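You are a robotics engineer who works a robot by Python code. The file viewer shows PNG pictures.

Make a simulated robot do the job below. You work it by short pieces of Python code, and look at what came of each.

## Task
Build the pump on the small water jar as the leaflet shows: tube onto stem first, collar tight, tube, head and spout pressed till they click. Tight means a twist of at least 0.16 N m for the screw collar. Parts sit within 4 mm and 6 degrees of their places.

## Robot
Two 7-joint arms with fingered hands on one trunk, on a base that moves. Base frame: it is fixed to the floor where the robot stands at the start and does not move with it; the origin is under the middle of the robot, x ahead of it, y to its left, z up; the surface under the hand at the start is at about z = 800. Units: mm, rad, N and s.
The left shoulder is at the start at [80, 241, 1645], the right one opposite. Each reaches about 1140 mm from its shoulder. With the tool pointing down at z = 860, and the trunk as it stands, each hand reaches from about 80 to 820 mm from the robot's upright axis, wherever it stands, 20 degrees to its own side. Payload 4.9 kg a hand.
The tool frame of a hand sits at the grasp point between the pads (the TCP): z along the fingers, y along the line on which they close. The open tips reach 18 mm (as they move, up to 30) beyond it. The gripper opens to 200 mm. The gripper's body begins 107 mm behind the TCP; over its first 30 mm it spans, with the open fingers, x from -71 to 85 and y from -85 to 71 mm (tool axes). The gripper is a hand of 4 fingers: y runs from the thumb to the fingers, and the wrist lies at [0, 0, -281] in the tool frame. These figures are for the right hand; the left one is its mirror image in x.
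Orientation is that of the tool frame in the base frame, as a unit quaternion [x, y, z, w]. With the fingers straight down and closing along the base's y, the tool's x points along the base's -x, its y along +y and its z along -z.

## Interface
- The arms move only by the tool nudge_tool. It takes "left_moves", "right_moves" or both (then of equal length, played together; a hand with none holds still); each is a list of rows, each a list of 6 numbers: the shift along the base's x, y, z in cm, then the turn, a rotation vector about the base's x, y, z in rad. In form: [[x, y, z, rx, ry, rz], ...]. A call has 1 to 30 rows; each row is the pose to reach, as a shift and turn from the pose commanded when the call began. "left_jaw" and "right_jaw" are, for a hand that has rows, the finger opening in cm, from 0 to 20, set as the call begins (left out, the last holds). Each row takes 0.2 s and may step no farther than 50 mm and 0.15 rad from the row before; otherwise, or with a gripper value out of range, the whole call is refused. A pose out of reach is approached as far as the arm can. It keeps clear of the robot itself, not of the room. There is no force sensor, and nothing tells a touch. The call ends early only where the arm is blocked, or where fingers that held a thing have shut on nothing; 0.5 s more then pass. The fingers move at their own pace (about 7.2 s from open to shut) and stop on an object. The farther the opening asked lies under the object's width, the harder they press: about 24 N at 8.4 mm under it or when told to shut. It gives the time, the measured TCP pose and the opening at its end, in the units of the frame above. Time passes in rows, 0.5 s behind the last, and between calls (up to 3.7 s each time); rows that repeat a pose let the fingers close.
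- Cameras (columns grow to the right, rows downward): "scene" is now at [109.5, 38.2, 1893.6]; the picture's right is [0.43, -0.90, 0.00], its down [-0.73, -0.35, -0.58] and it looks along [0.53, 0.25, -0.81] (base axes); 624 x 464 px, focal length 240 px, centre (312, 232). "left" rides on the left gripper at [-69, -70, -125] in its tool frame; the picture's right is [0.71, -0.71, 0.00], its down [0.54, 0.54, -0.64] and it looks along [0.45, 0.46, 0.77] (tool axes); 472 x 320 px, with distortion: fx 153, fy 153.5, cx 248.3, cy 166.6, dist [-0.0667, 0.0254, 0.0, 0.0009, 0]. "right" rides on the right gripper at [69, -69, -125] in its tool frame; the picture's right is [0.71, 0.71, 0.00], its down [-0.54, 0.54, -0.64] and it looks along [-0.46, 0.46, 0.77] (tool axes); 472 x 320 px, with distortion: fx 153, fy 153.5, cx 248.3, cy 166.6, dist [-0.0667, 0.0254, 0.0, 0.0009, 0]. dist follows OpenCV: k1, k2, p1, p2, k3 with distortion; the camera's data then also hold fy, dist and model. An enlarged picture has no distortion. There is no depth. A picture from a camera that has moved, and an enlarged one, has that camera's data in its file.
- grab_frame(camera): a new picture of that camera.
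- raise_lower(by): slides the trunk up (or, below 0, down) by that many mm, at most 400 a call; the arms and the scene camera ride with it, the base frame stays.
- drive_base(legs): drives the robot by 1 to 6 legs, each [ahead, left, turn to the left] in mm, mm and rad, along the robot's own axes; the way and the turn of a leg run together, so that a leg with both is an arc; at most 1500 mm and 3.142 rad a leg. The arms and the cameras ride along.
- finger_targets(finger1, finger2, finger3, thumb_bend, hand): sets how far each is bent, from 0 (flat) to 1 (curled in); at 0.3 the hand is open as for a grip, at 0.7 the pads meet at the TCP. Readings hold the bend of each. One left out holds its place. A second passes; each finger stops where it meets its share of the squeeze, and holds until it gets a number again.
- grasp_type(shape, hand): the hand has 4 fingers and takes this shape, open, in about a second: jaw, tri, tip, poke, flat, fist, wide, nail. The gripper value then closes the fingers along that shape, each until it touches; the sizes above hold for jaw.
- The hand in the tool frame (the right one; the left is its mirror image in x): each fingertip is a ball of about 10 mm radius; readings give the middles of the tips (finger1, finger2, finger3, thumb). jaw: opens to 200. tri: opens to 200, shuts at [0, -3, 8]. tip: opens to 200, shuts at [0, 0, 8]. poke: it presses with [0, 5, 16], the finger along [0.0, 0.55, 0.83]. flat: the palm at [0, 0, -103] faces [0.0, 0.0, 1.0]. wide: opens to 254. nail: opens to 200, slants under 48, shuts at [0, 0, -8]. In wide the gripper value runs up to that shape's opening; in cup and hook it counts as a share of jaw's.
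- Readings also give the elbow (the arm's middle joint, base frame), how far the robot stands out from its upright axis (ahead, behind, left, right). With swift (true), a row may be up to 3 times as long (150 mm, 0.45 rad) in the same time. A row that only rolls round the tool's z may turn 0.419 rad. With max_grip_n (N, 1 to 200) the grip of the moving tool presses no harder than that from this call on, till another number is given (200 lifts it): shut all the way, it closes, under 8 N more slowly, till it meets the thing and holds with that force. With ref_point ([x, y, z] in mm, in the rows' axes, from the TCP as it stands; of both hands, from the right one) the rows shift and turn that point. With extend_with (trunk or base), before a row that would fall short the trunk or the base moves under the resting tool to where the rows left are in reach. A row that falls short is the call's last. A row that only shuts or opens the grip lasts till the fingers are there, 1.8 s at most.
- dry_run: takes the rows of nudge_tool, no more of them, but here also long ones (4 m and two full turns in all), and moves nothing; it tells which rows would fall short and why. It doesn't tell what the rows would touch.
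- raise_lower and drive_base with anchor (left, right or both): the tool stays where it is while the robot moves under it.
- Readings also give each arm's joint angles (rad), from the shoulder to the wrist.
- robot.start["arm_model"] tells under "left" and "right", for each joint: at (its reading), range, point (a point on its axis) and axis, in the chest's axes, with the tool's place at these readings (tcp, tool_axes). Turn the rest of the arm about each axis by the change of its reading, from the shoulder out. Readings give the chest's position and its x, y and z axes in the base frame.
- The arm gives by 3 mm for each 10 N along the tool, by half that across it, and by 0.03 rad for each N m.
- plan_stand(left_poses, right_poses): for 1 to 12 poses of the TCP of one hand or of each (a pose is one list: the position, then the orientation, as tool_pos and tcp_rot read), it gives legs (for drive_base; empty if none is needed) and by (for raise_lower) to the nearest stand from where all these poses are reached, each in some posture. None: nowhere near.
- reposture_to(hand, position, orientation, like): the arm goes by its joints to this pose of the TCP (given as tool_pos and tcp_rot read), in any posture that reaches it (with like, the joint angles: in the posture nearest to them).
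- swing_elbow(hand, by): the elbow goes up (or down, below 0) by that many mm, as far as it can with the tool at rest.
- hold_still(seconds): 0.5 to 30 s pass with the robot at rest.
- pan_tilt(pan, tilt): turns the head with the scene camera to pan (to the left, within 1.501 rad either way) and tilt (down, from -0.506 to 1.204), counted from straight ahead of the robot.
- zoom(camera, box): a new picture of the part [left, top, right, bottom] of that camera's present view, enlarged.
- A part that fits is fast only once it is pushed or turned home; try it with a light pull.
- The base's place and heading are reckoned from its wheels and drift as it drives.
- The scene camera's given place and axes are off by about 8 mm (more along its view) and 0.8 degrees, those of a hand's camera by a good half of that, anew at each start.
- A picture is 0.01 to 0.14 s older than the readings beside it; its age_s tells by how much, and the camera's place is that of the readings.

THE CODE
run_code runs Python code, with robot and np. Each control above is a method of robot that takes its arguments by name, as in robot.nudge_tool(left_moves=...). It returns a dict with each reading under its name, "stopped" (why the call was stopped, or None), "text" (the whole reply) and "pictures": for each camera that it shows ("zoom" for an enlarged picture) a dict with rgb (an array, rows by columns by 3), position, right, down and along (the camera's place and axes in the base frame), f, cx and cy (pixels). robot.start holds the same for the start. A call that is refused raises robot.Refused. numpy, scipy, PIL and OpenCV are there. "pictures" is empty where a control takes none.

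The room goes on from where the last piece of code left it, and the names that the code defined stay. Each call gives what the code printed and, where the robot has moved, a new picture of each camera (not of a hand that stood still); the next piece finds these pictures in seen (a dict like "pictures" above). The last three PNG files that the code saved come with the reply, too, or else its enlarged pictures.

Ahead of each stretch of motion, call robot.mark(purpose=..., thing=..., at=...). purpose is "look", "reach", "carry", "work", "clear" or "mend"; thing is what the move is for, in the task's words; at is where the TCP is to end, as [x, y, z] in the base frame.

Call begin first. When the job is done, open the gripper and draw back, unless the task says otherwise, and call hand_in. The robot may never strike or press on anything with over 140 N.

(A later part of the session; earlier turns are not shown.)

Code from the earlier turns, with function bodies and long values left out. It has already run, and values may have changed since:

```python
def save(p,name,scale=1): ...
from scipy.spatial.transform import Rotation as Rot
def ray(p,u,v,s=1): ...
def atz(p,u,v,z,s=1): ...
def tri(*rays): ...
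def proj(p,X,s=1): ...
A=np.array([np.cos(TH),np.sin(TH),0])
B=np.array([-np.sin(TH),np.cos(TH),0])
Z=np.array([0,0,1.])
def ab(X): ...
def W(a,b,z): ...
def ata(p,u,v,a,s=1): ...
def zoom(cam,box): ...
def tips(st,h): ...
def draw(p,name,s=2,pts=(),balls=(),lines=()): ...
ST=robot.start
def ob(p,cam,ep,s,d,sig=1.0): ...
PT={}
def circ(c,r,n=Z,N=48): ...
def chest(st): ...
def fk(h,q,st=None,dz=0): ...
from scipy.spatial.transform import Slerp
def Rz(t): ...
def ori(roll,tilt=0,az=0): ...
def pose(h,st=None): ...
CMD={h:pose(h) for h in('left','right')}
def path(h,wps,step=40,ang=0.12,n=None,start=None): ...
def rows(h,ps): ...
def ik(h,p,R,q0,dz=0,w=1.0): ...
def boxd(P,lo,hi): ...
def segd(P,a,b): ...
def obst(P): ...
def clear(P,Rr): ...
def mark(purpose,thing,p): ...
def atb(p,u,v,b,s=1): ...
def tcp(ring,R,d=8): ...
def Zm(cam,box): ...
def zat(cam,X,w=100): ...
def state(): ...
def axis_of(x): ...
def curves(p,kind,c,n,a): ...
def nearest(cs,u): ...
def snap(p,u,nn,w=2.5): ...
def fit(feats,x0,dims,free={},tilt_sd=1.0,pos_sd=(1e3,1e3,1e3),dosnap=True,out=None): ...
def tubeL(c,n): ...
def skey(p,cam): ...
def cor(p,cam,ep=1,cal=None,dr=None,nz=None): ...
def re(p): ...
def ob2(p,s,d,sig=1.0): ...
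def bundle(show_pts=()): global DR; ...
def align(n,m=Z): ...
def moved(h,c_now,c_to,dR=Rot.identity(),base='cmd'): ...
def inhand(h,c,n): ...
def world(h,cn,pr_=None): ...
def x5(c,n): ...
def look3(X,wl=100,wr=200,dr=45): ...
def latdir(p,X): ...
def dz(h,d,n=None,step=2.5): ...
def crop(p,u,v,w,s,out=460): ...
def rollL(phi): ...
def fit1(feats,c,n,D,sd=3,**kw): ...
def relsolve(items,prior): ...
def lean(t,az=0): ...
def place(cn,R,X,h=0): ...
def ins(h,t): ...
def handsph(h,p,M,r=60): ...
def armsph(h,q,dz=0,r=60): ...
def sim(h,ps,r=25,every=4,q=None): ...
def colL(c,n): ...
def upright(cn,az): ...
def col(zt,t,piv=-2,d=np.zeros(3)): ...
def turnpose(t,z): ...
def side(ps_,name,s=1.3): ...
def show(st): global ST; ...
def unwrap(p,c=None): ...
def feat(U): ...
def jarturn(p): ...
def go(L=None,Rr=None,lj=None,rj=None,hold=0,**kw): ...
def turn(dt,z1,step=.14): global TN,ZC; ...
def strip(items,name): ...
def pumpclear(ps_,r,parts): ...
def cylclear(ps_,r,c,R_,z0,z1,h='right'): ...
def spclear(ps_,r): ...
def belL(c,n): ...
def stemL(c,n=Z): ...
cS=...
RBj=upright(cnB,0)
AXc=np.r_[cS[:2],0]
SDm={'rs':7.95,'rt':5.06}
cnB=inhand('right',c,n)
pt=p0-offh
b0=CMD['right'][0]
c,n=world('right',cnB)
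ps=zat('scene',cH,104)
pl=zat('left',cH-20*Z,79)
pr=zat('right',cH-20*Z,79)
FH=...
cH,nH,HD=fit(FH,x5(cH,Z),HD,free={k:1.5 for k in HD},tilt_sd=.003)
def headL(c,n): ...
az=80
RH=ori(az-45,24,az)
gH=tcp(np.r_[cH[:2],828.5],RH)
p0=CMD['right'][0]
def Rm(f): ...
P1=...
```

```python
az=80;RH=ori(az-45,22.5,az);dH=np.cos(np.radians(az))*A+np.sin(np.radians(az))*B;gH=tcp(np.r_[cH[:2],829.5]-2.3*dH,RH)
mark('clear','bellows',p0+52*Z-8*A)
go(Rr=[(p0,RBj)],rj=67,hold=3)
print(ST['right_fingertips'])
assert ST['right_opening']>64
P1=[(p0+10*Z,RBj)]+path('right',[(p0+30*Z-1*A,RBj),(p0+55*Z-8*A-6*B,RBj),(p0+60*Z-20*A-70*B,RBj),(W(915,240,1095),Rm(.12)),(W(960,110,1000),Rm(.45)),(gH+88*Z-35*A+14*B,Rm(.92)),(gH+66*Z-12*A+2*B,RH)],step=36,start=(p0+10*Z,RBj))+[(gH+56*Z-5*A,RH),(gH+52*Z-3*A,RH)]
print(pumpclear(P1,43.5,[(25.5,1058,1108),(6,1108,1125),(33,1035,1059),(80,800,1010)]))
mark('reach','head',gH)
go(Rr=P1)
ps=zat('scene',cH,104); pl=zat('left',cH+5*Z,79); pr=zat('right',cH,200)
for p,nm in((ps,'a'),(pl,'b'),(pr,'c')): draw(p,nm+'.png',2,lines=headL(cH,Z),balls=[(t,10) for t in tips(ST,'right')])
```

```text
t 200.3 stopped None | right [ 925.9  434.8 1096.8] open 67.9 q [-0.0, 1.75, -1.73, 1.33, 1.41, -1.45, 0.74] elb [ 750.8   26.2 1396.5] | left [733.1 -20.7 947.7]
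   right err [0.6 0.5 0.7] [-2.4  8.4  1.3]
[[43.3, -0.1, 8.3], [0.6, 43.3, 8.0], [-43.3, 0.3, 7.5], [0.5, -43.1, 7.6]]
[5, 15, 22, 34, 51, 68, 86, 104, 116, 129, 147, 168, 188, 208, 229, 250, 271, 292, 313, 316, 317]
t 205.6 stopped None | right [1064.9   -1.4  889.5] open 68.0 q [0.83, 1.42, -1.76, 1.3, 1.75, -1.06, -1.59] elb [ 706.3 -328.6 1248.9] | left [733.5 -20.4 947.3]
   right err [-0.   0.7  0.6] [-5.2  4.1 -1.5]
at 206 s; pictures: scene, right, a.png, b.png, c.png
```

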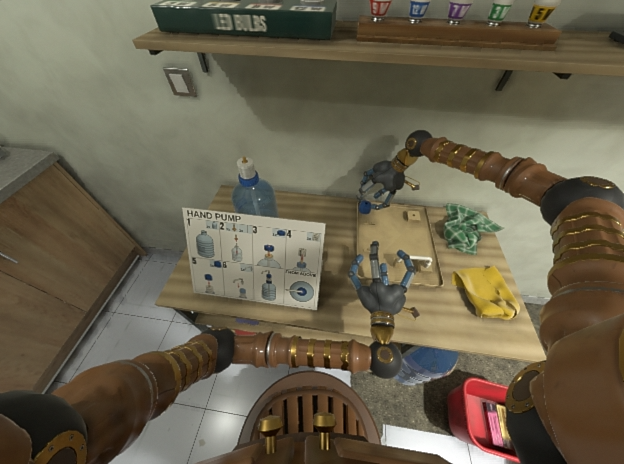

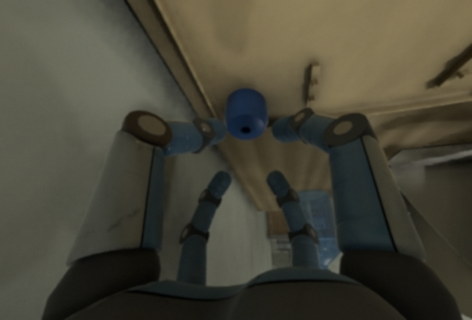

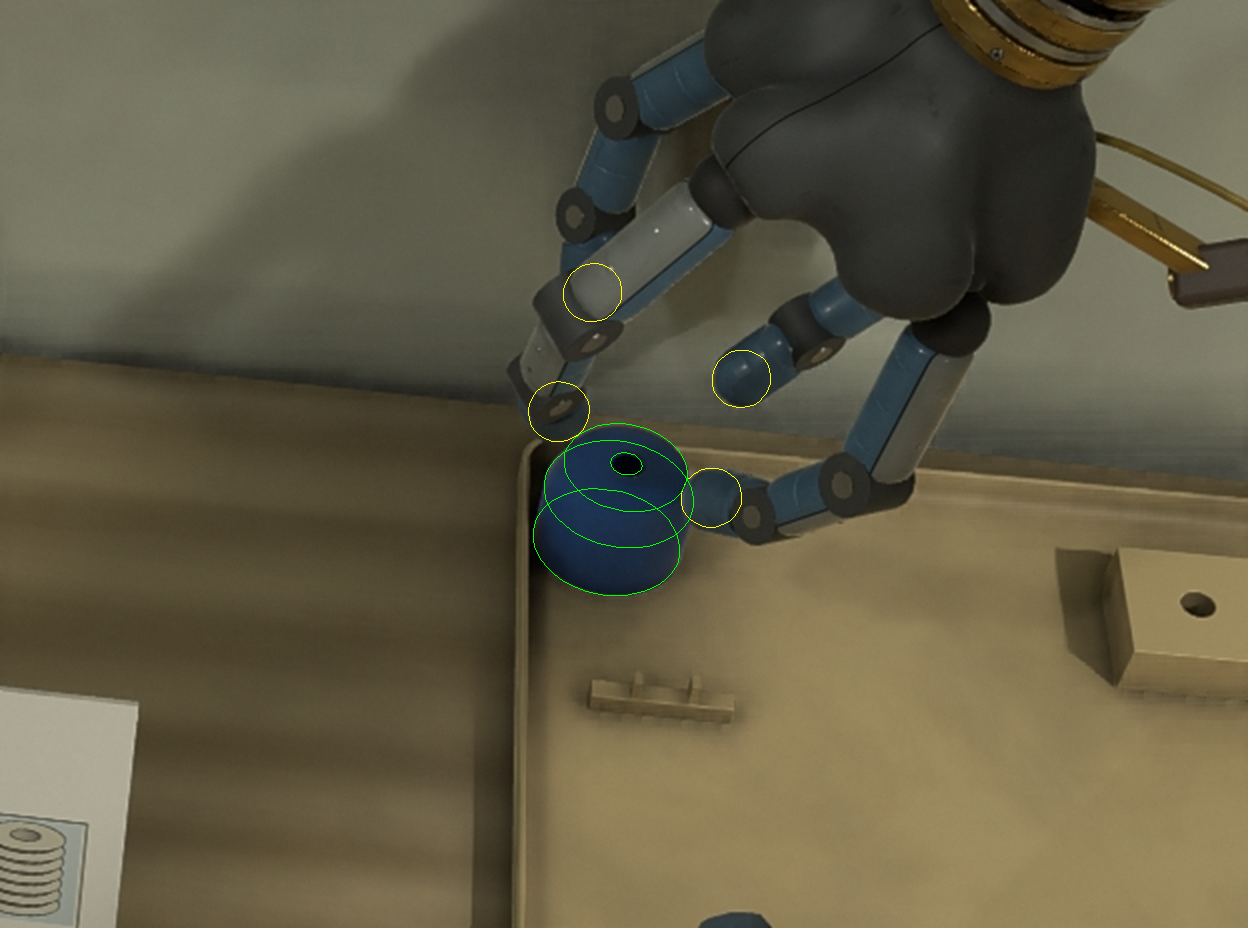

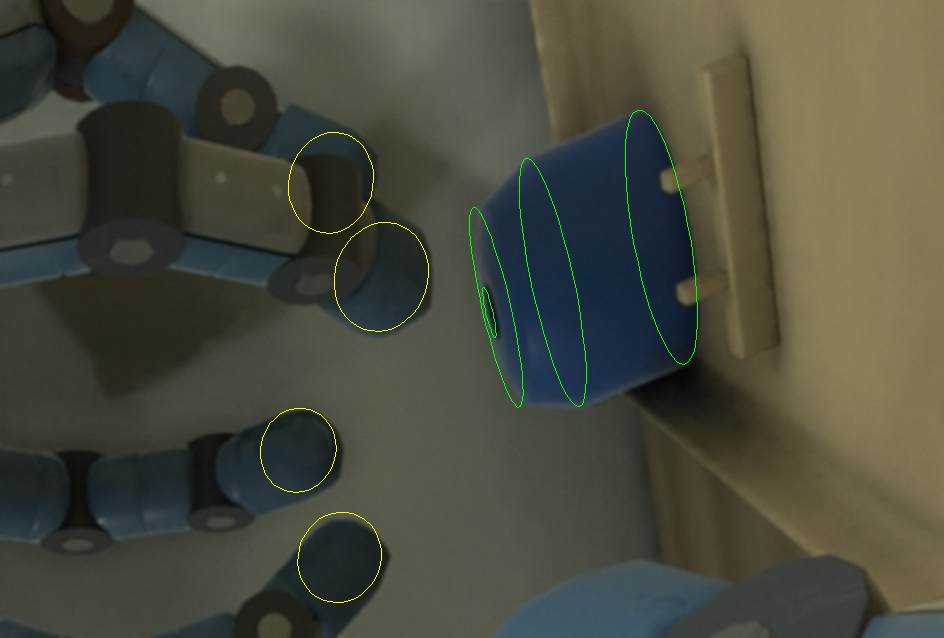

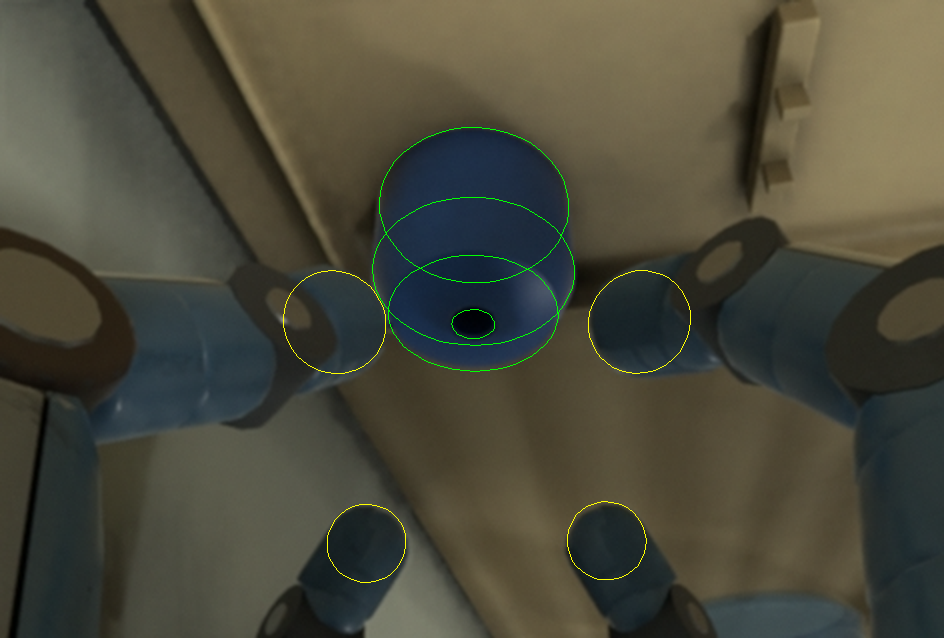

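```python
g=gH-0.6*B-0.5*Z
go(Rr=[(g+d*Z-a*A,RH) for d,a in ((41,1.5),(28,.4),(16,0),(7,0),(2,0),(0,0))])
print([ab(t) for t in tips(ST,'right')])
assert np.linalg.norm(pose('right')[0]-gH)<3
go(Rr=[(g,RH)],rj=40,hold=4,max_grip_n=200)
print(ST['right_fingertips'])
ps=zat('scene',cH,104); pl=zat('left',cH-15*Z,79); pr=zat('right',cH-15*Z,160)
for p,nm in((pl,'b'),(pr,'c')): draw(p,nm+'.png',2,lines=headL(cH,Z),balls=[(t,10) for t in tips(ST,'right')])
```

```text
t 207.0 stopped None | right [1067.9   -0.9  836.8] open 68.0 q [0.81, 1.35, -1.78, 1.22, 1.73, -1.03, -1.64] elb [ 705.7 -315.3 1216. ] | left [733.4 -20.5 947.2]
   right err [-0.1  1.8  0.4] [-5.2  4.1 -1.5]
[array([1033.3,  -20.4,  817.6]), array([1042.8,   35.1,  840.9]), array([1103.4,   24.7,  841.4]), array([1093. ,  -31.4,  818. ])]
t 208.8 stopped None | right [1068.1   -1.   836.8] open 49.3 q [0.8, 1.35, -1.78, 1.22, 1.73, -1.03, -1.64] elb [ 707.8 -313.  1217. ] | left [733.5 -20.4 947.3]
   right err [0.1 1.7 0.4] [-7.1  3.7 -1.7]
[[32.1, -0.1, 6.8], [0.2, 31.6, 7.4], [-31.8, -1.0, 7.4], [-0.1, -33.5, 7.6]]
at 209 s; pictures: scene, right, b.png, c.png
```

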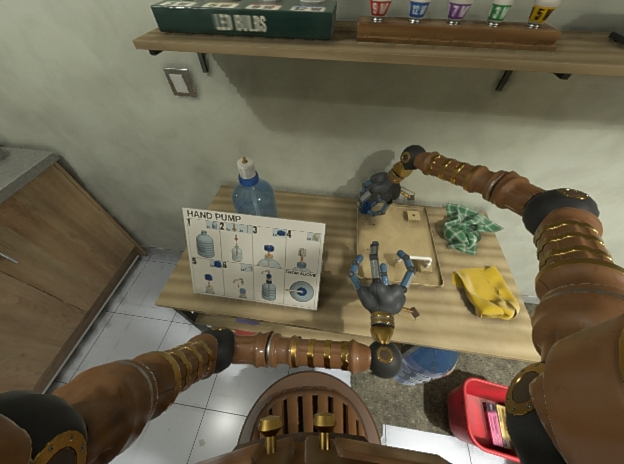

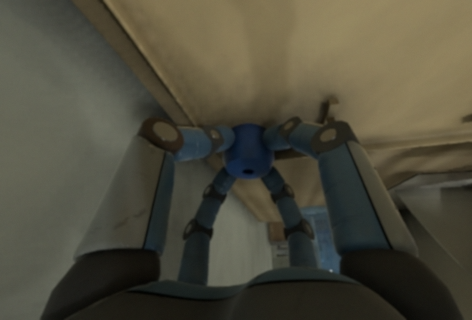

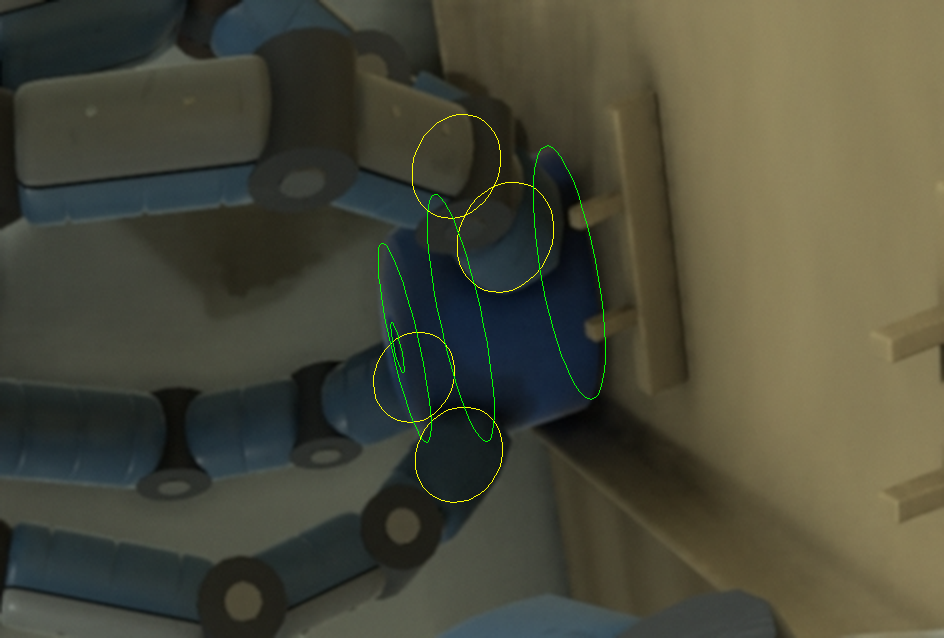

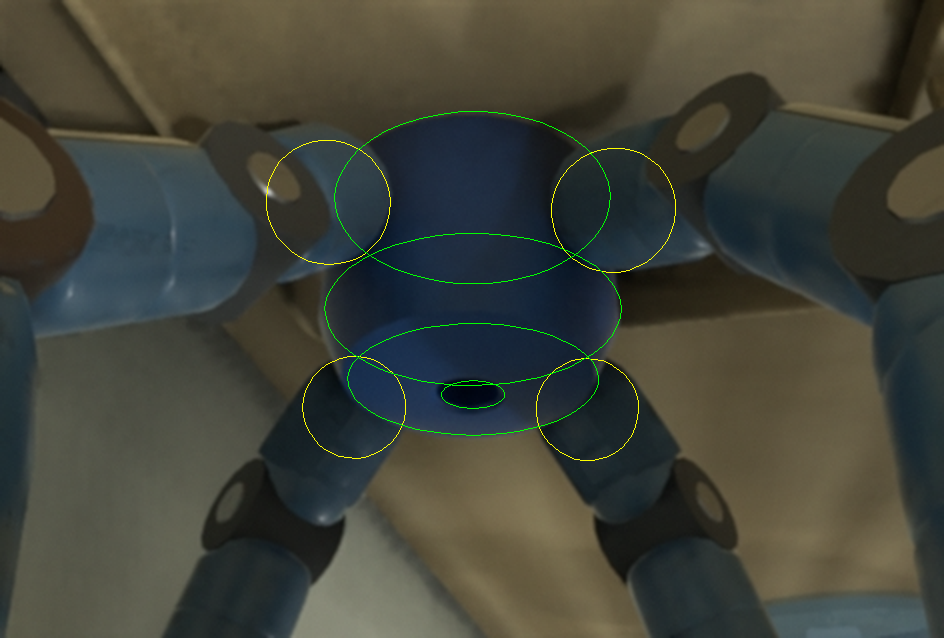

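```python
cnH=inhand('right',cH,Z)
mark('carry','head',AXc+1141*Z-5*A)
p1=W(965,70,1025)
P1=[(g+5*Z,RH),(g+18*Z-1*A,RH)]+path('right',[(g+50*Z-10*A+3*B,RH),(p1,Rz(-0.6)*RH)],step=34,start=(g+18*Z-1*A,RH))
sim('right',P1,r=33,every=20)
go(Rr=P1);print(ST['right_fingertips'])
c,n=world('right',cnH)
ps=zat('scene',c,104); pl=zat('left',c-20*Z,79); pr=zat('right',c-15*Z,120)
for p,nm,s in((ps,'a',2),(pl,'b',2.5),(pr,'c',2.5)): draw(p,nm+'.png',s)
```

```text
8 [0.9, 1.67, -1.74, 1.88, 1.45, -1.02, -0.35] shelf 72
min {'shelf': 72, 'wall': 11, 'table': 13, 'leaf': 163, 'jar': 239, 'other': 136, 'ik': 0}
t 211.7 stopped None | right [ 964.3   70.3 1025.1] open 49.0 q [0.91, 1.7, -1.76, 1.9, 1.47, -0.99, -0.34] elb [ 690.3 -361.9 1374.8] | left [733.5 -20.3 947.3]
   right err [-0.7  0.3  0.1] [ 1.1  3.7 -1.9]
[[32.1, -0.1, 6.8], [0.5, 32.1, 7.1], [-32.0, -0.8, 7.0], [-0.1, -33.5, 7.6]]
at 212 s; pictures: scene, right, a.png, b.png, c.png
```

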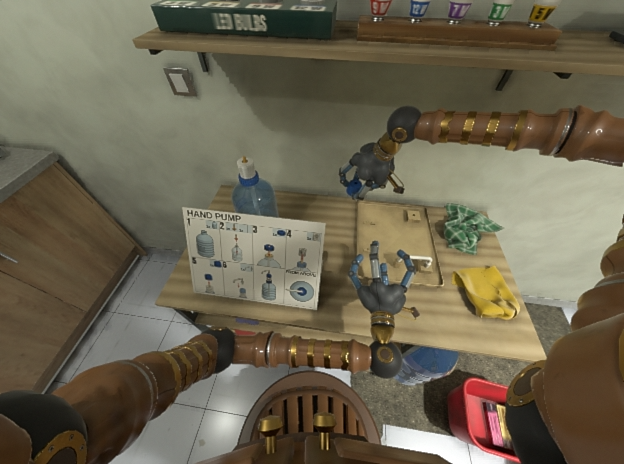

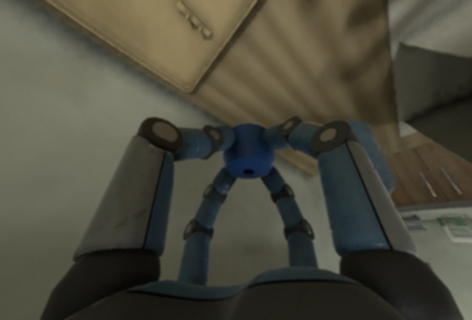

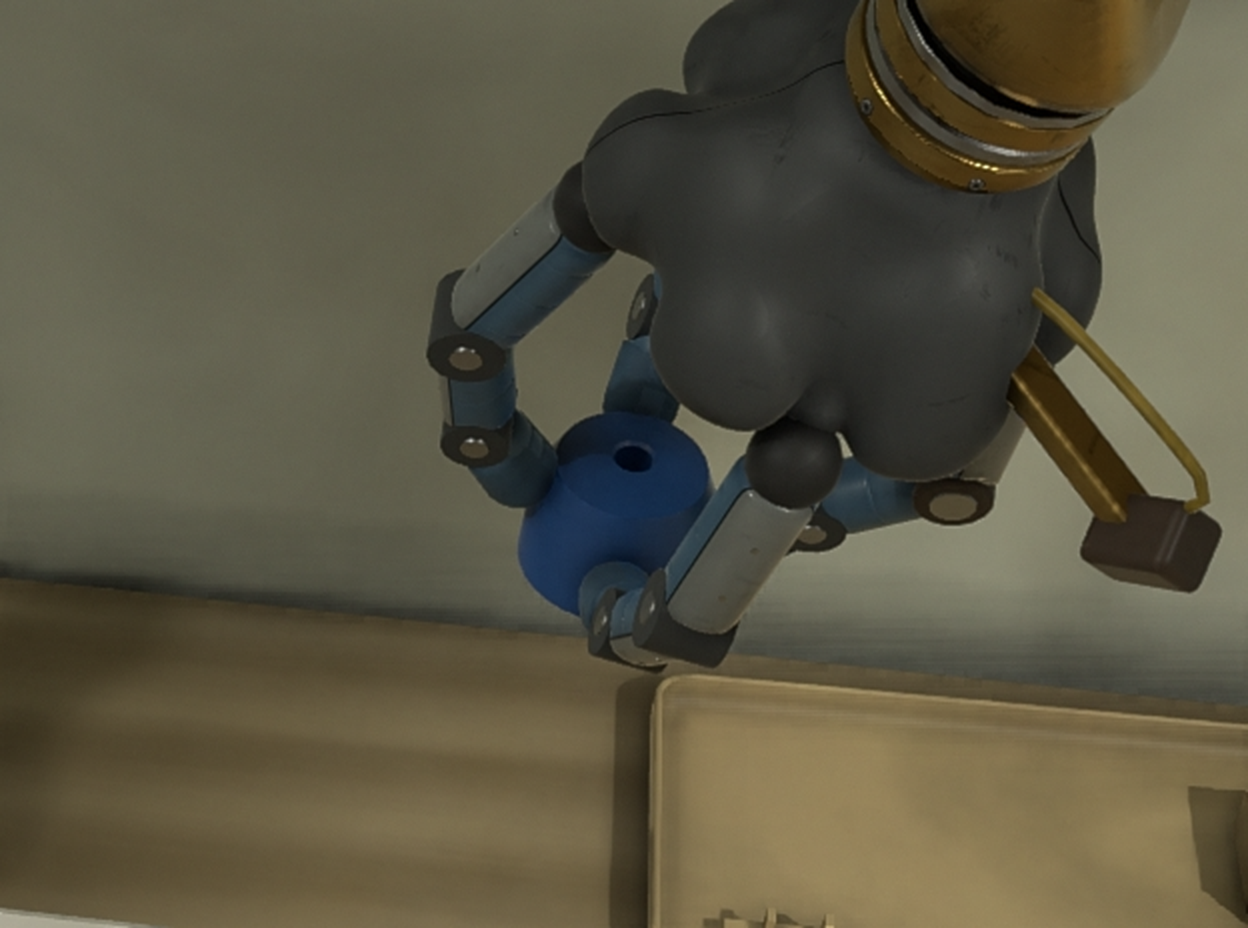

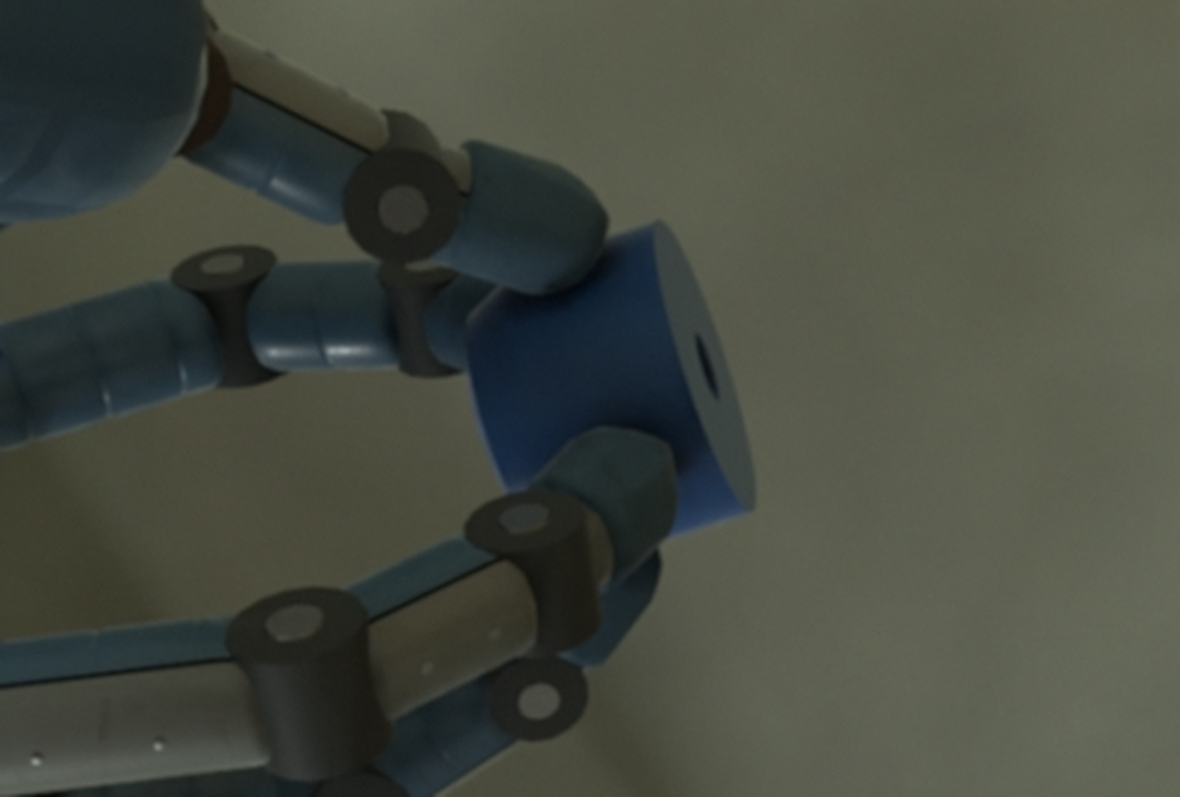

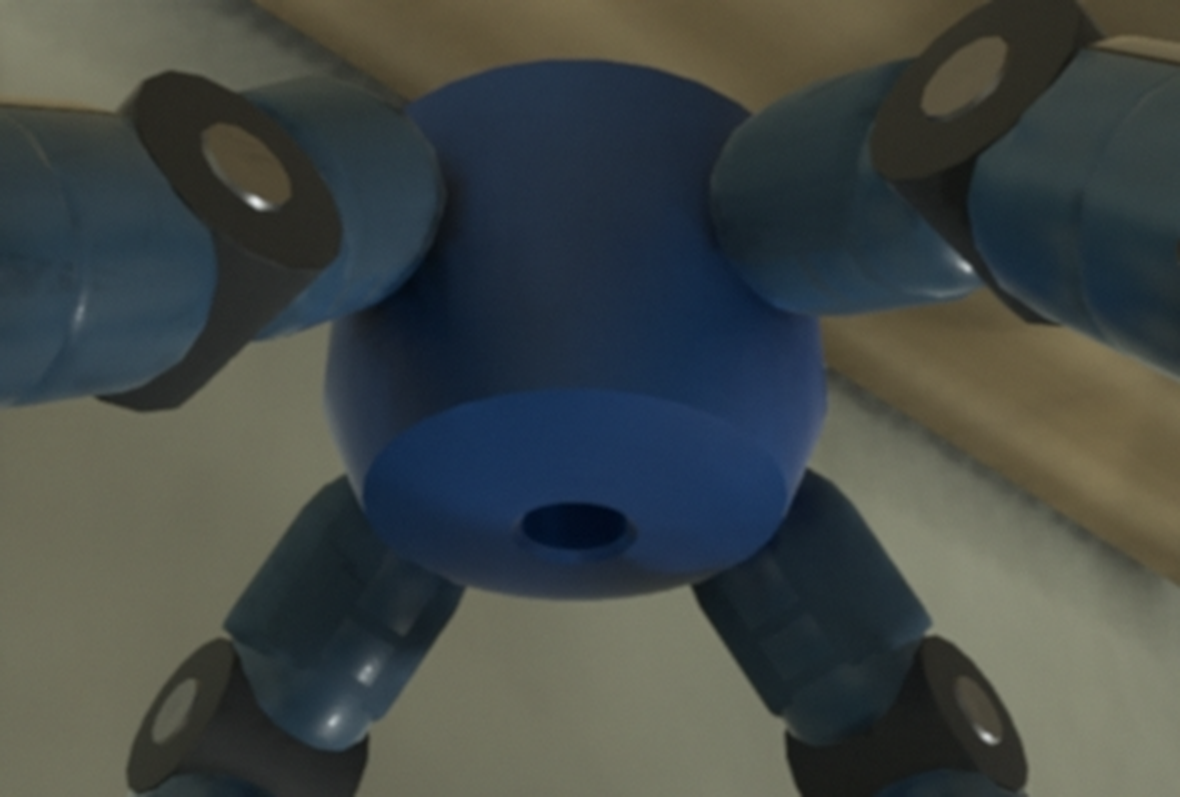

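```python
HD.update(rb=6.0,rc=6.3)
FHr=lambda pr:[(pr,2.5,'c',['ht','Rt'],[(363,495),(574,388),(788,495),(574,600),(440,414),(710,414),(480,587),(680,585)]),(pr,2.5,'c',['H','R'],[(578,59),(450,84),(710,86)]),(pr,2.5,'c',['hs','R'],[(325,390),(828,395)]),(pr,2.5,'c',[0,'rc'],[(514,532),(637,532),(575,562),(575,502)])]
FH2=FHr(pr)+[(pl,2.5,'c',['H','R'],[(660,221),(752,510),(727,355),(681,370),(690,270),(748,440),(712,450),(661,290)]),(pl,2.5,'c',['H','rb'],[(698,333),(717,399)]),(pl,2.5,'s',['R','H','hs'],[(630,231),(710,523)]),(pl,2.5,'c',['ht','Rt'],[(472,395),(495,462)]),
 (ps,2,'c',['ht','Rt'],[(620,411),(570,430),(705,458),(640,516)]),(ps,2,'c',[0,'rc'],[(611,456),(654,461),(633,473),(633,441)]),(ps,2,'c',['H','R'],[(519,550),(550,599)])]
c,n,HD2=fit(FH2,x5(c,n),HD,free={k:.7 for k in HD if k!='r'},tilt_sd=.1)
print(inhand('right',c,n),cnH)
HD=HD2
for p,nm,s in((ps,'a',2),(pl,'b',2.5),(pr,'c',2.5)): draw(p,nm+'.png',s*.7,lines=headL(c,n))
```

```text
c [969.7, 73.83, 1032.94] tilt deg [-2.07, -2.7] sd [0.17, 0.17, 0.2] [0.24, 0.27] rms px 0.97 {'R': np.float64(26.96), 'Rt': np.float64(22.04), 'ht': np.float64(-3.14), 'hs': np.float64(-14.85), 'H': np.float64(-40.48), 'rb': np.float64(6.81), 'rc': np.float64(6.43)}
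(array([-7.2,  5.2, -4.9]), array([-0.2,  0.2, -0.9])) (array([-4.9,  4.8, -5.4]), array([-0.3,  0.3, -0.9]))
at 212 s; pictures: a.png, b.png, c.png
```

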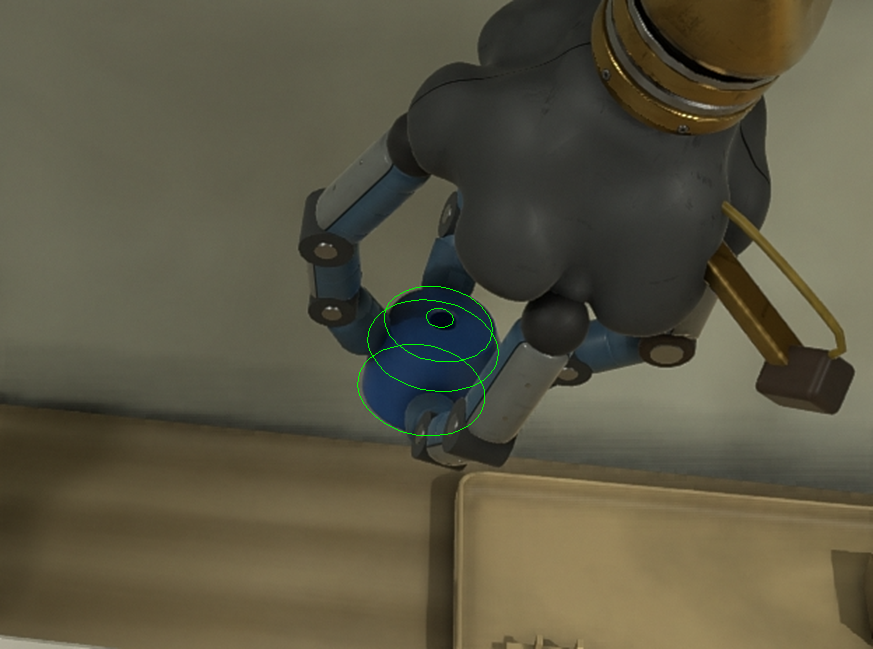

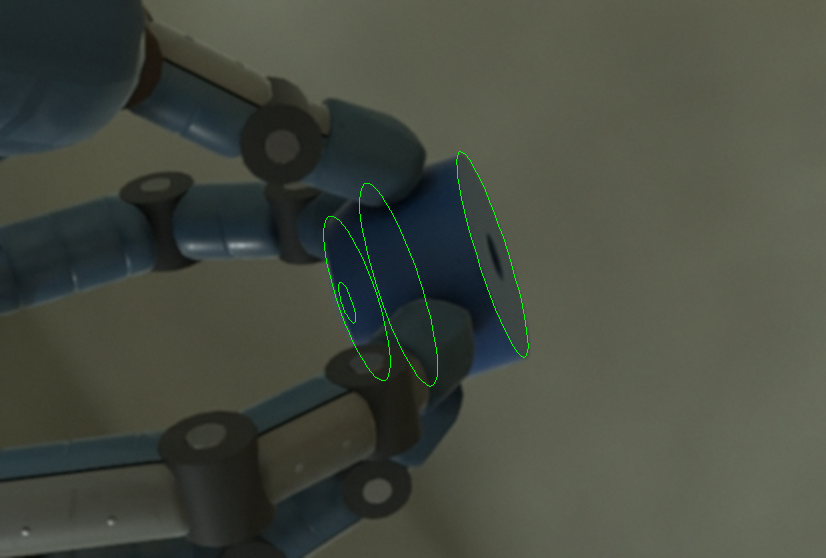

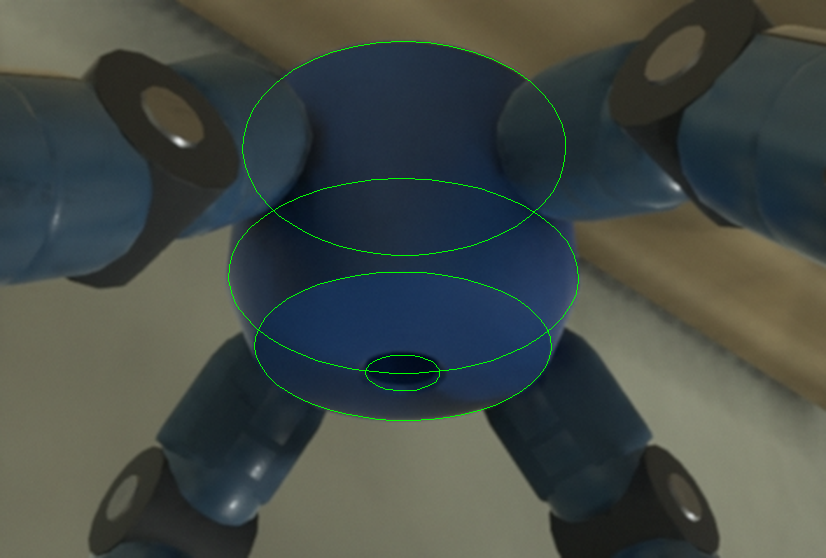

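```python
cnH=inhand('right',c,n);cS=W(927.8,433.8,1124.2);AXc=np.r_[cS[:2],0]
RHj=upright(cnH,0);pre=place(cnH,RHj,cS+13*Z-0.8*A,HD['H'])
P1=path('right',[(W(915,190,1115),Rz(np.radians(18))*RHj),(pre[0]+2*Z-90*B-14*A,Rz(np.radians(3))*RHj),(pre[0]+2*Z-16*B-1*A,RHj)],step=40)+[(pre[0]+.5*Z-4*B,RHj),pre]
print(ab(pre[0]),[ab(p[0]).round().tolist() for p in P1]);q=sim('right',P1,r=33,every=2)
```

```text
lean 19.02580663662104 turn -44.878241021615274
[ 920.3  435.1 1170.2] [[948.0, 98.0, 1051.0], [933.0, 127.0, 1075.0], [921.0, 158.0, 1097.0], [915.0, 191.0, 1116.0], [912.0, 226.0, 1134.0], [909.0, 263.0, 1152.0], [907.0, 302.0, 1166.0], [906.0, 341.0, 1172.0], [910.0, 379.0, 1172.0], [919.0, 419.0, 1172.0], [920.0, 431.0, 1171.0], [920.0, 435.0, 1170.0]]
1 [0.77, 1.8, -1.71, 1.95, 1.45, -1.11, 0.09] shelf 39
3 [0.59, 1.87, -1.69, 1.89, 1.51, -1.25, 0.42] shelf 32
5 [0.41, 1.91, -1.68, 1.76, 1.56, -1.34, 0.58] shelf 34
7 [0.21, 1.92, -1.7, 1.56, 1.59, -1.42, 0.7] shelf 32
9 [0.0, 1.88, -1.75, 1.29, 1.59, -1.46, 0.68] shelf 21
11 [-0.04, 1.87, -1.75, 1.24, 1.58, -1.47, 0.67] shelf 20
min {'shelf': 20, 'wall': 130, 'table': 223, 'leaf': 107, 'jar': 112, 'other': 135, 'ik': 0}
at 212 s; pictures: none, as the robot has not moved
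```

```python
go(Rr=P1);print(ST['right_fingertips'])
c,n=world('right',cnH)
ps=zat('scene',cS+5*Z,104); pl=zat('left',cS+0*Z,79); pr=zat('right',cS+8*Z,160)
for p,nm,s in((ps,'a',2),(pl,'b',2.5),(pr,'c',2.5)): draw(p,nm+'.png',s)
print(ab(c+HD['H']*n),ab(n)*57.3)
```

```text
t 215.1 stopped None | right [ 920.3  434.5 1170.1] open 49.1 q [-0.01, 1.85, -1.69, 1.28, 1.54, -1.5, 0.69] elb [ 744.3   27.8 1440.9] | left [733.2 -20.1 946.8]
   right err [ 0.  -0.5 -0.1] [ 1.7  4.  -1.6]
[[31.4, -1.7, 7.0], [0.7, 31.4, 7.3], [-32.0, -0.8, 7.0], [-0.1, -33.5, 7.6]]
[ 926.9  433.3 1137.1] [ 0.2 -0.1 57.3]
at 215 s; pictures: scene, right, a.png, b.png, c.png
```

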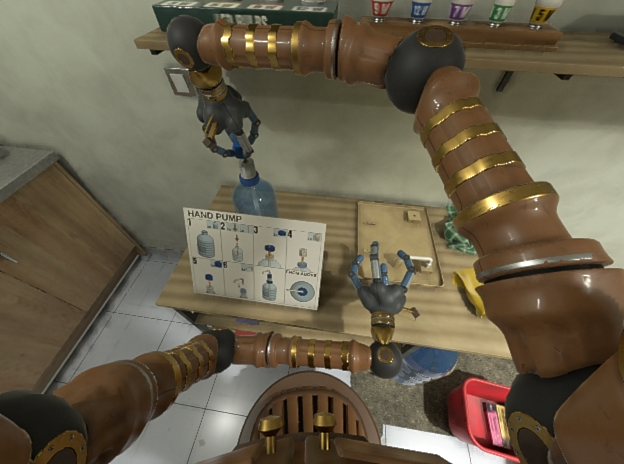

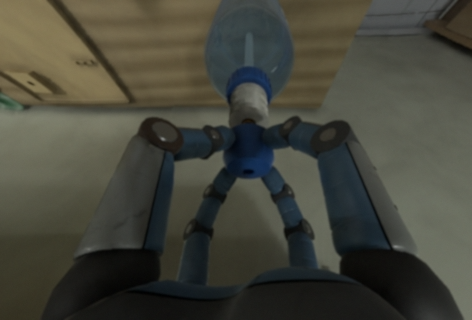

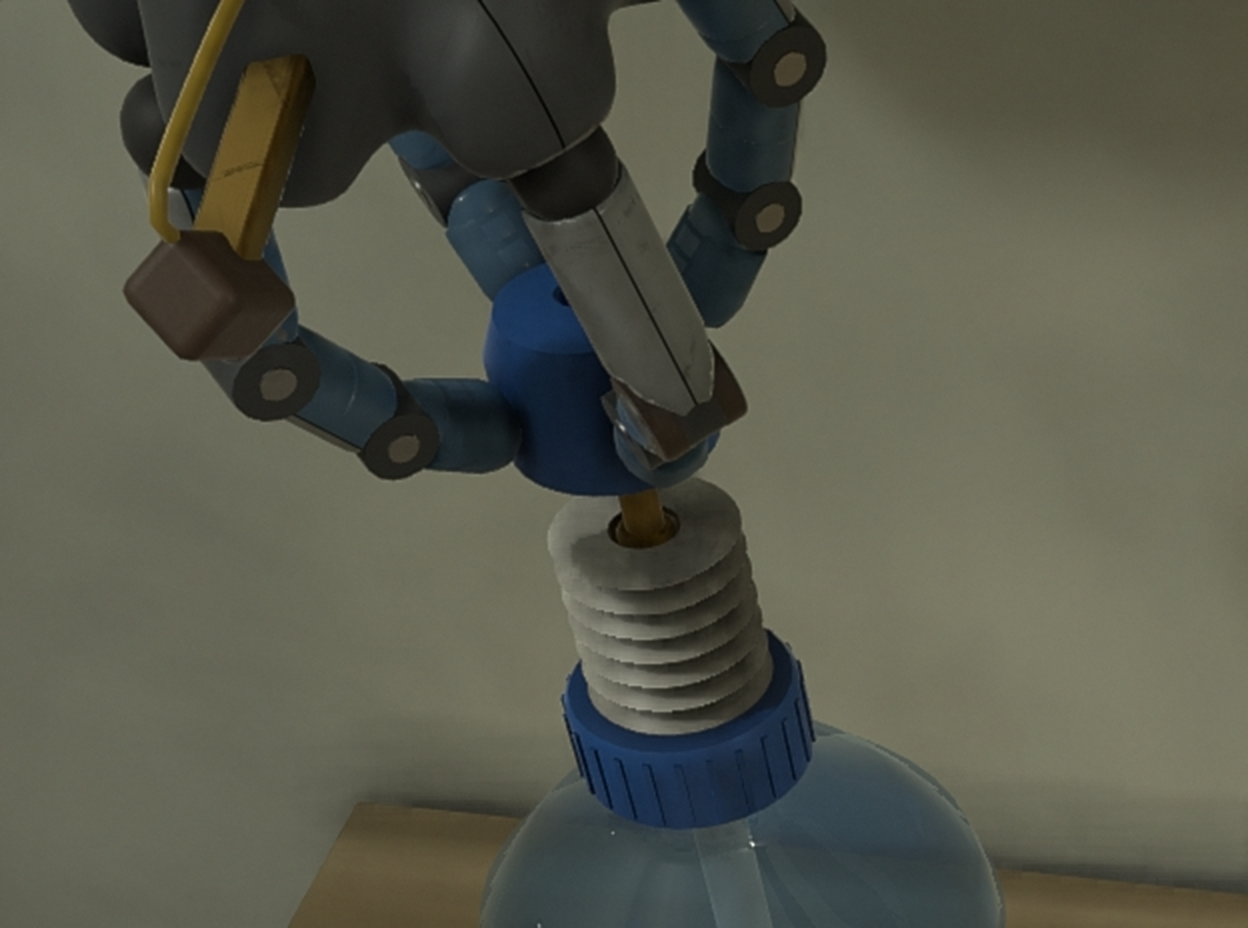

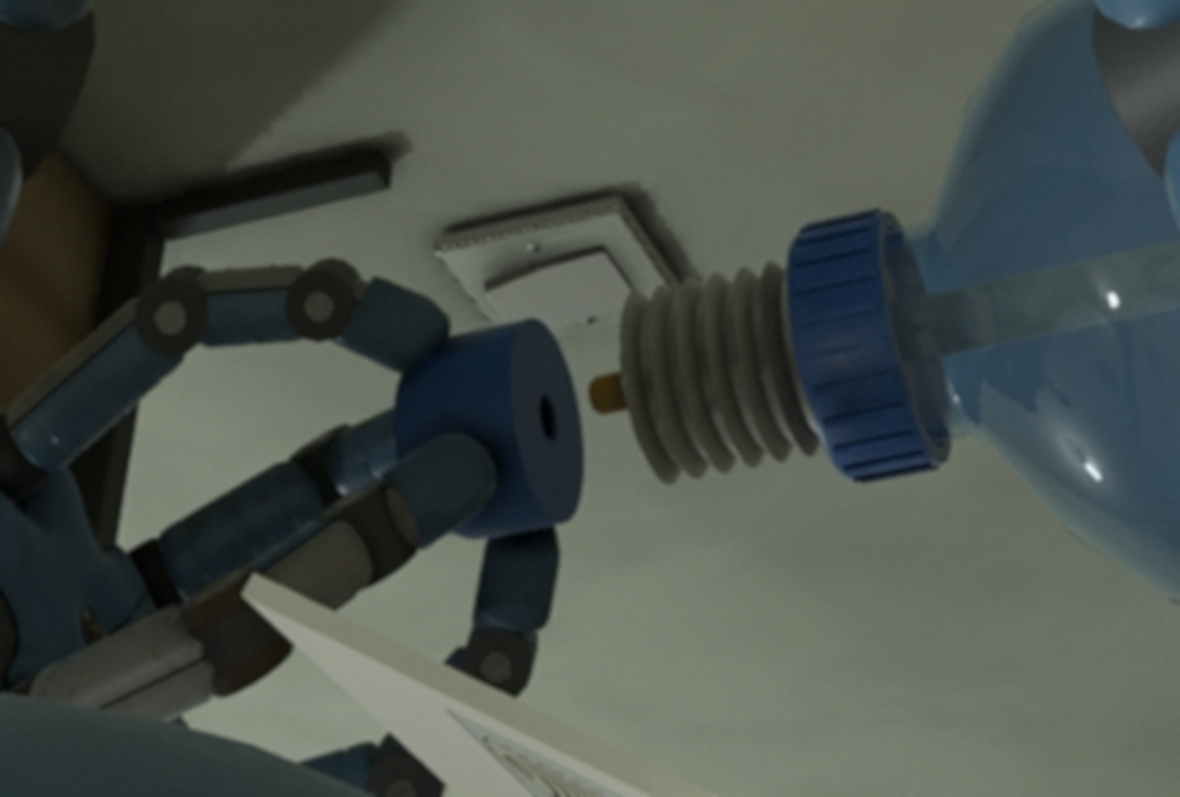

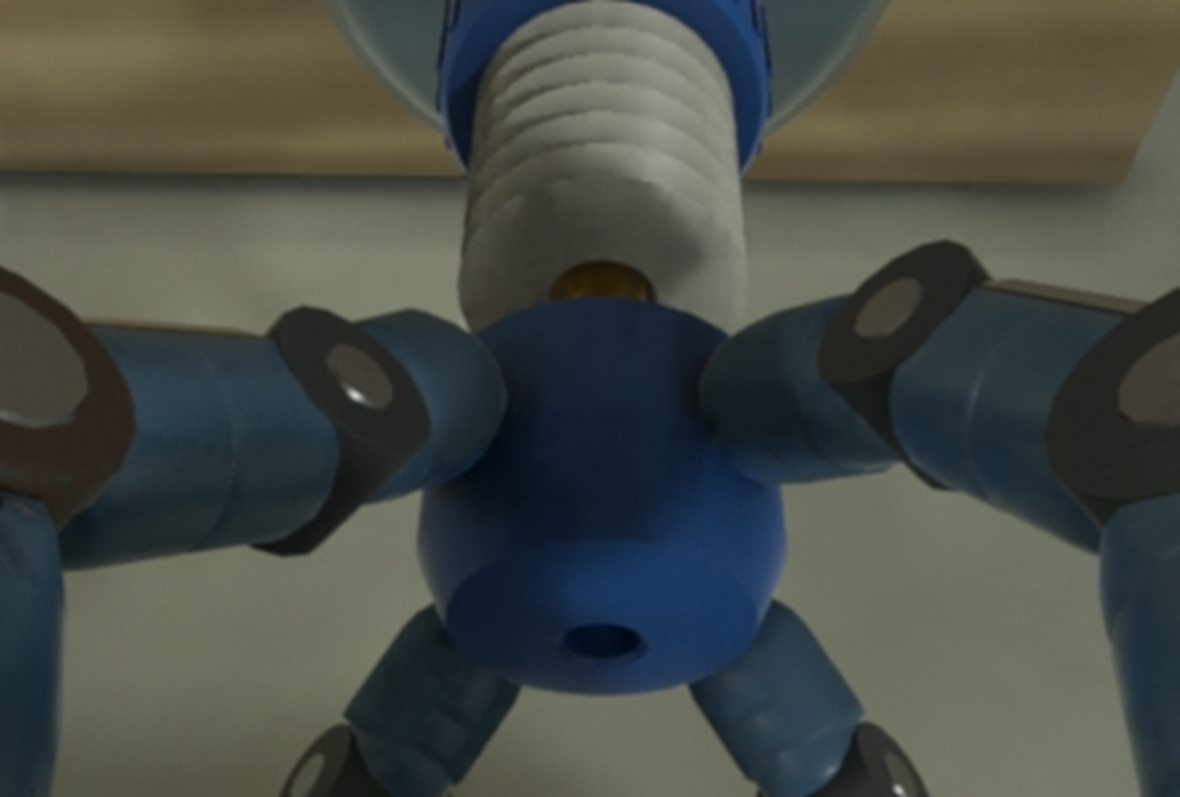

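```python
Fh={'r':[(pr,2.5,'c',['ht','Rt'],[(444,618),(602,540),(762,618),(602,695),(500,676),(705,676)]),(pr,2.5,'c',['H','R'],[(604,296),(510,314),(700,316)]),(pr,2.5,'c',['hs','R'],[(417,540),(787,543)]),(pr,2.5,'c',[0,'rc'],[(557,646),(647,646),(602,624)])],
 'l':[(pl,2.5,'c',['H','rb'],[(545,395),(552,442)]),(pl,2.5,'c',['H','R'],[(532,319),(562,523),(581,420),(562,355),(582,480),(514,430)]),(pl,2.5,'s',['R','H','hs'],[(470,332),(510,322),(480,537),(535,529)]),(pl,2.5,'c',['ht','Rt'],[(394,420)])],
 's':[(ps,2,'c',['ht','Rt'],[(492,320),(515,278),(550,354)]),(ps,2,'c',['hs','R'],[(483,358)]),(ps,2,'c',['H','R'],[(530,477),(590,495),(718,438)])]}
Fs={'r':[(pr,2.5,'c',[-16.5,25.3],[(459,290),(747,292),(603,143)]),(pr,2.5,'c',[-16.5,9.5],[(551,293),(655,295),(603,260)]),(pr,2.5,'c',[-67,31.8],[(443,100),(766,102)])],
 'l':[(pl,2.5,'s',['rt',-16,0],[(606,375),(612,412)]),(pl,2.5,'p',[0],[(594,395)]),(pl,2.5,'s',[32.3,-90,-67],[(835,216),(870,209),(875,480),(915,472)])],
 's':[(ps,2,'s',['rt',-16,0],[(620,505),(659,502),(624,520),(663,517)]),(ps,2,'c',[-16.5,9.5],[(609,530),(680,524),(645,548)]),(ps,2,'c',[-16.5,25.3],[(548,540),(741,515),(645,590)])]}
cam={'r':pr,'l':pl,'s':ps}
c,n,D=fit(sum(Fh.values(),[]),x5(c,n),HD,tilt_sd=.05);cS2,_,_=fit(sum(Fs.values(),[]),x5(cS,Z),SDm,tilt_sd=.003)
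for k in 'rl': fit(Fh[k],x5(c,n),HD,tilt_sd=.05,pos_sd=(2,2,2))
it=[]
for k in 'rls':
    cb,r1=fit1(Fh[k],c,n,HD,sd=2);cs,r2=fit1(Fs[k],cS2,Z,SDm,sd=2);print(k,ab(cb+HD['H']*n),ab(cs),r1,r2);it.append((cam[k],cS2,cb+HD['H']*n-cs))
off=relsolve(it,c+HD['H']*n-cS2)
```

```text
c [925.67, 435.38, 1178.85] tilt deg [1.45, 0.2] sd [0.29, 0.16, 0.17] [0.45, 0.42] rms px 1.12 {}
c [928.4, 434.44, 1124.29] tilt deg [0.05, -0.66] sd [0.28, 0.23, 0.35] [0.17, 0.31] rms px 2.83 {}
c [926.61, 435.39, 1177.84] tilt deg [0.35, 0.24] sd [0.4, 0.14, 0.28] [0.38, 0.58] rms px 0.60 {}
c [925.58, 436.46, 1179.79] tilt deg [0.93, -0.42] sd [1.03, 1.72, 0.72] [0.84, 0.68] rms px 0.52 {}
r [ 925.7  435.2 1137.5] [ 928.6  435.  1123.9]  px 0.78   px 3.87 
l [ 924.8  436.7 1139.5] [ 927.   433.3 1124.1]  px 0.56   px 1.20 
s [ 926.4  434.9 1138. ] [ 928.8  434.2 1124.8]  px 0.48   px 0.68 
right lat [ 0. -1.  0.] -0.19 vert [-0.7 -0.  -0.7] -7.96
left lat [ 0.9 -0.5  0. ] -3.56 vert [ 0.2  0.3 -0.9] -14.0
scene lat [ 0.4 -0.9  0. ] -1.7 vert [-0.5 -0.2 -0.8] -9.89
offset [-3.9  0.1 14.3] prior [-3.7  0.8 14.1]
at 215 s; pictures: none, as the robot has not moved
```

```python
Fs['r']=Fs['r'][:2];Fs['l']=Fs['l'][:2]
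cS2,_,_=fit(sum(Fs.values(),[]),x5(cS,Z),SDm,tilt_sd=.003)
n=W(np.radians(.8),np.radians(.1),1);n/=np.linalg.norm(n)
it=[]
for k in 'rls':
    cb,r1=fit1(Fh[k],c,n,HD,sd=2);cs,r2=fit1(Fs[k],cS2,Z,SDm,sd=2);print(k,ab(cb+HD['H']*n),ab(cs),r1,r2);it.append((cam[k],cS2,cb+HD['H']*n-cs))
off=relsolve(it,c+HD['H']*n-cS2)
bot=cS2+off;cnH=inhand('right',bot-HD['H']*n,n)
assert np.linalg.norm(ab(off)-[-3.7,.1,14.2])<1.2
tg=moved('right',bot,cS2+4.5*Z,align(n))
go(Rr=path('right',[tg],n=3))
c,n=world('right',cnH);print(ab(c+HD['H']*n-cS2),ab(n)*57.3)
ps=zat('scene',cS+5*Z,104); pl=zat('left',cS+0*Z,79); pr=zat('right',cS+0*Z,160)
for p,nm,s in((ps,'a',2),(pl,'b',2.5),(pr,'c',2.5)): draw(p,nm+'.png',s)
```

```text
c [928.64, 434.55, 1124.27] tilt deg [-0.08, -0.02] sd [0.38, 0.22, 0.39] [0.2, 0.17] rms px 3.02 {}
r [ 926.1  435.3 1137.4] [ 928.6  434.9 1123.9]  px 0.65   px 4.17 
l [ 925.1  436.8 1139.4] [ 928.1  434.8 1124.6]  px 0.52   px 0.25 
s [ 926.8  435.  1137.9] [ 929.   434.3 1124.7]  px 0.35   px 0.68 
right lat [ 0. -1.  0.] -0.36 vert [-0.7 -0.  -0.7] -8.16
left lat [ 0.9 -0.5  0. ] -3.72 vert [ 0.2  0.3 -0.9] -13.95
scene lat [ 0.4 -0.9  0. ] -1.58 vert [-0.5 -0.2 -0.8] -10.06
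offset [-3.9  0.2 14.4] prior [-3.5  0.8 14.1]
t 216.1 stopped None | right [ 923.6  435.3 1162.2] open 49.1 q [-0.0, 1.84, -1.7, 1.29, 1.52, -1.49, 0.7] elb [ 743.    23.5 1437.5] | left [733.2 -20.1 946.8]
   right err [-0.2  0.5  1.9] [0.8 3.3 1.9]
[-0.2  1.   6.5] [-0.   0.1 57.3]
at 216 s; pictures: scene, right, a.png, b.png, c.png
```

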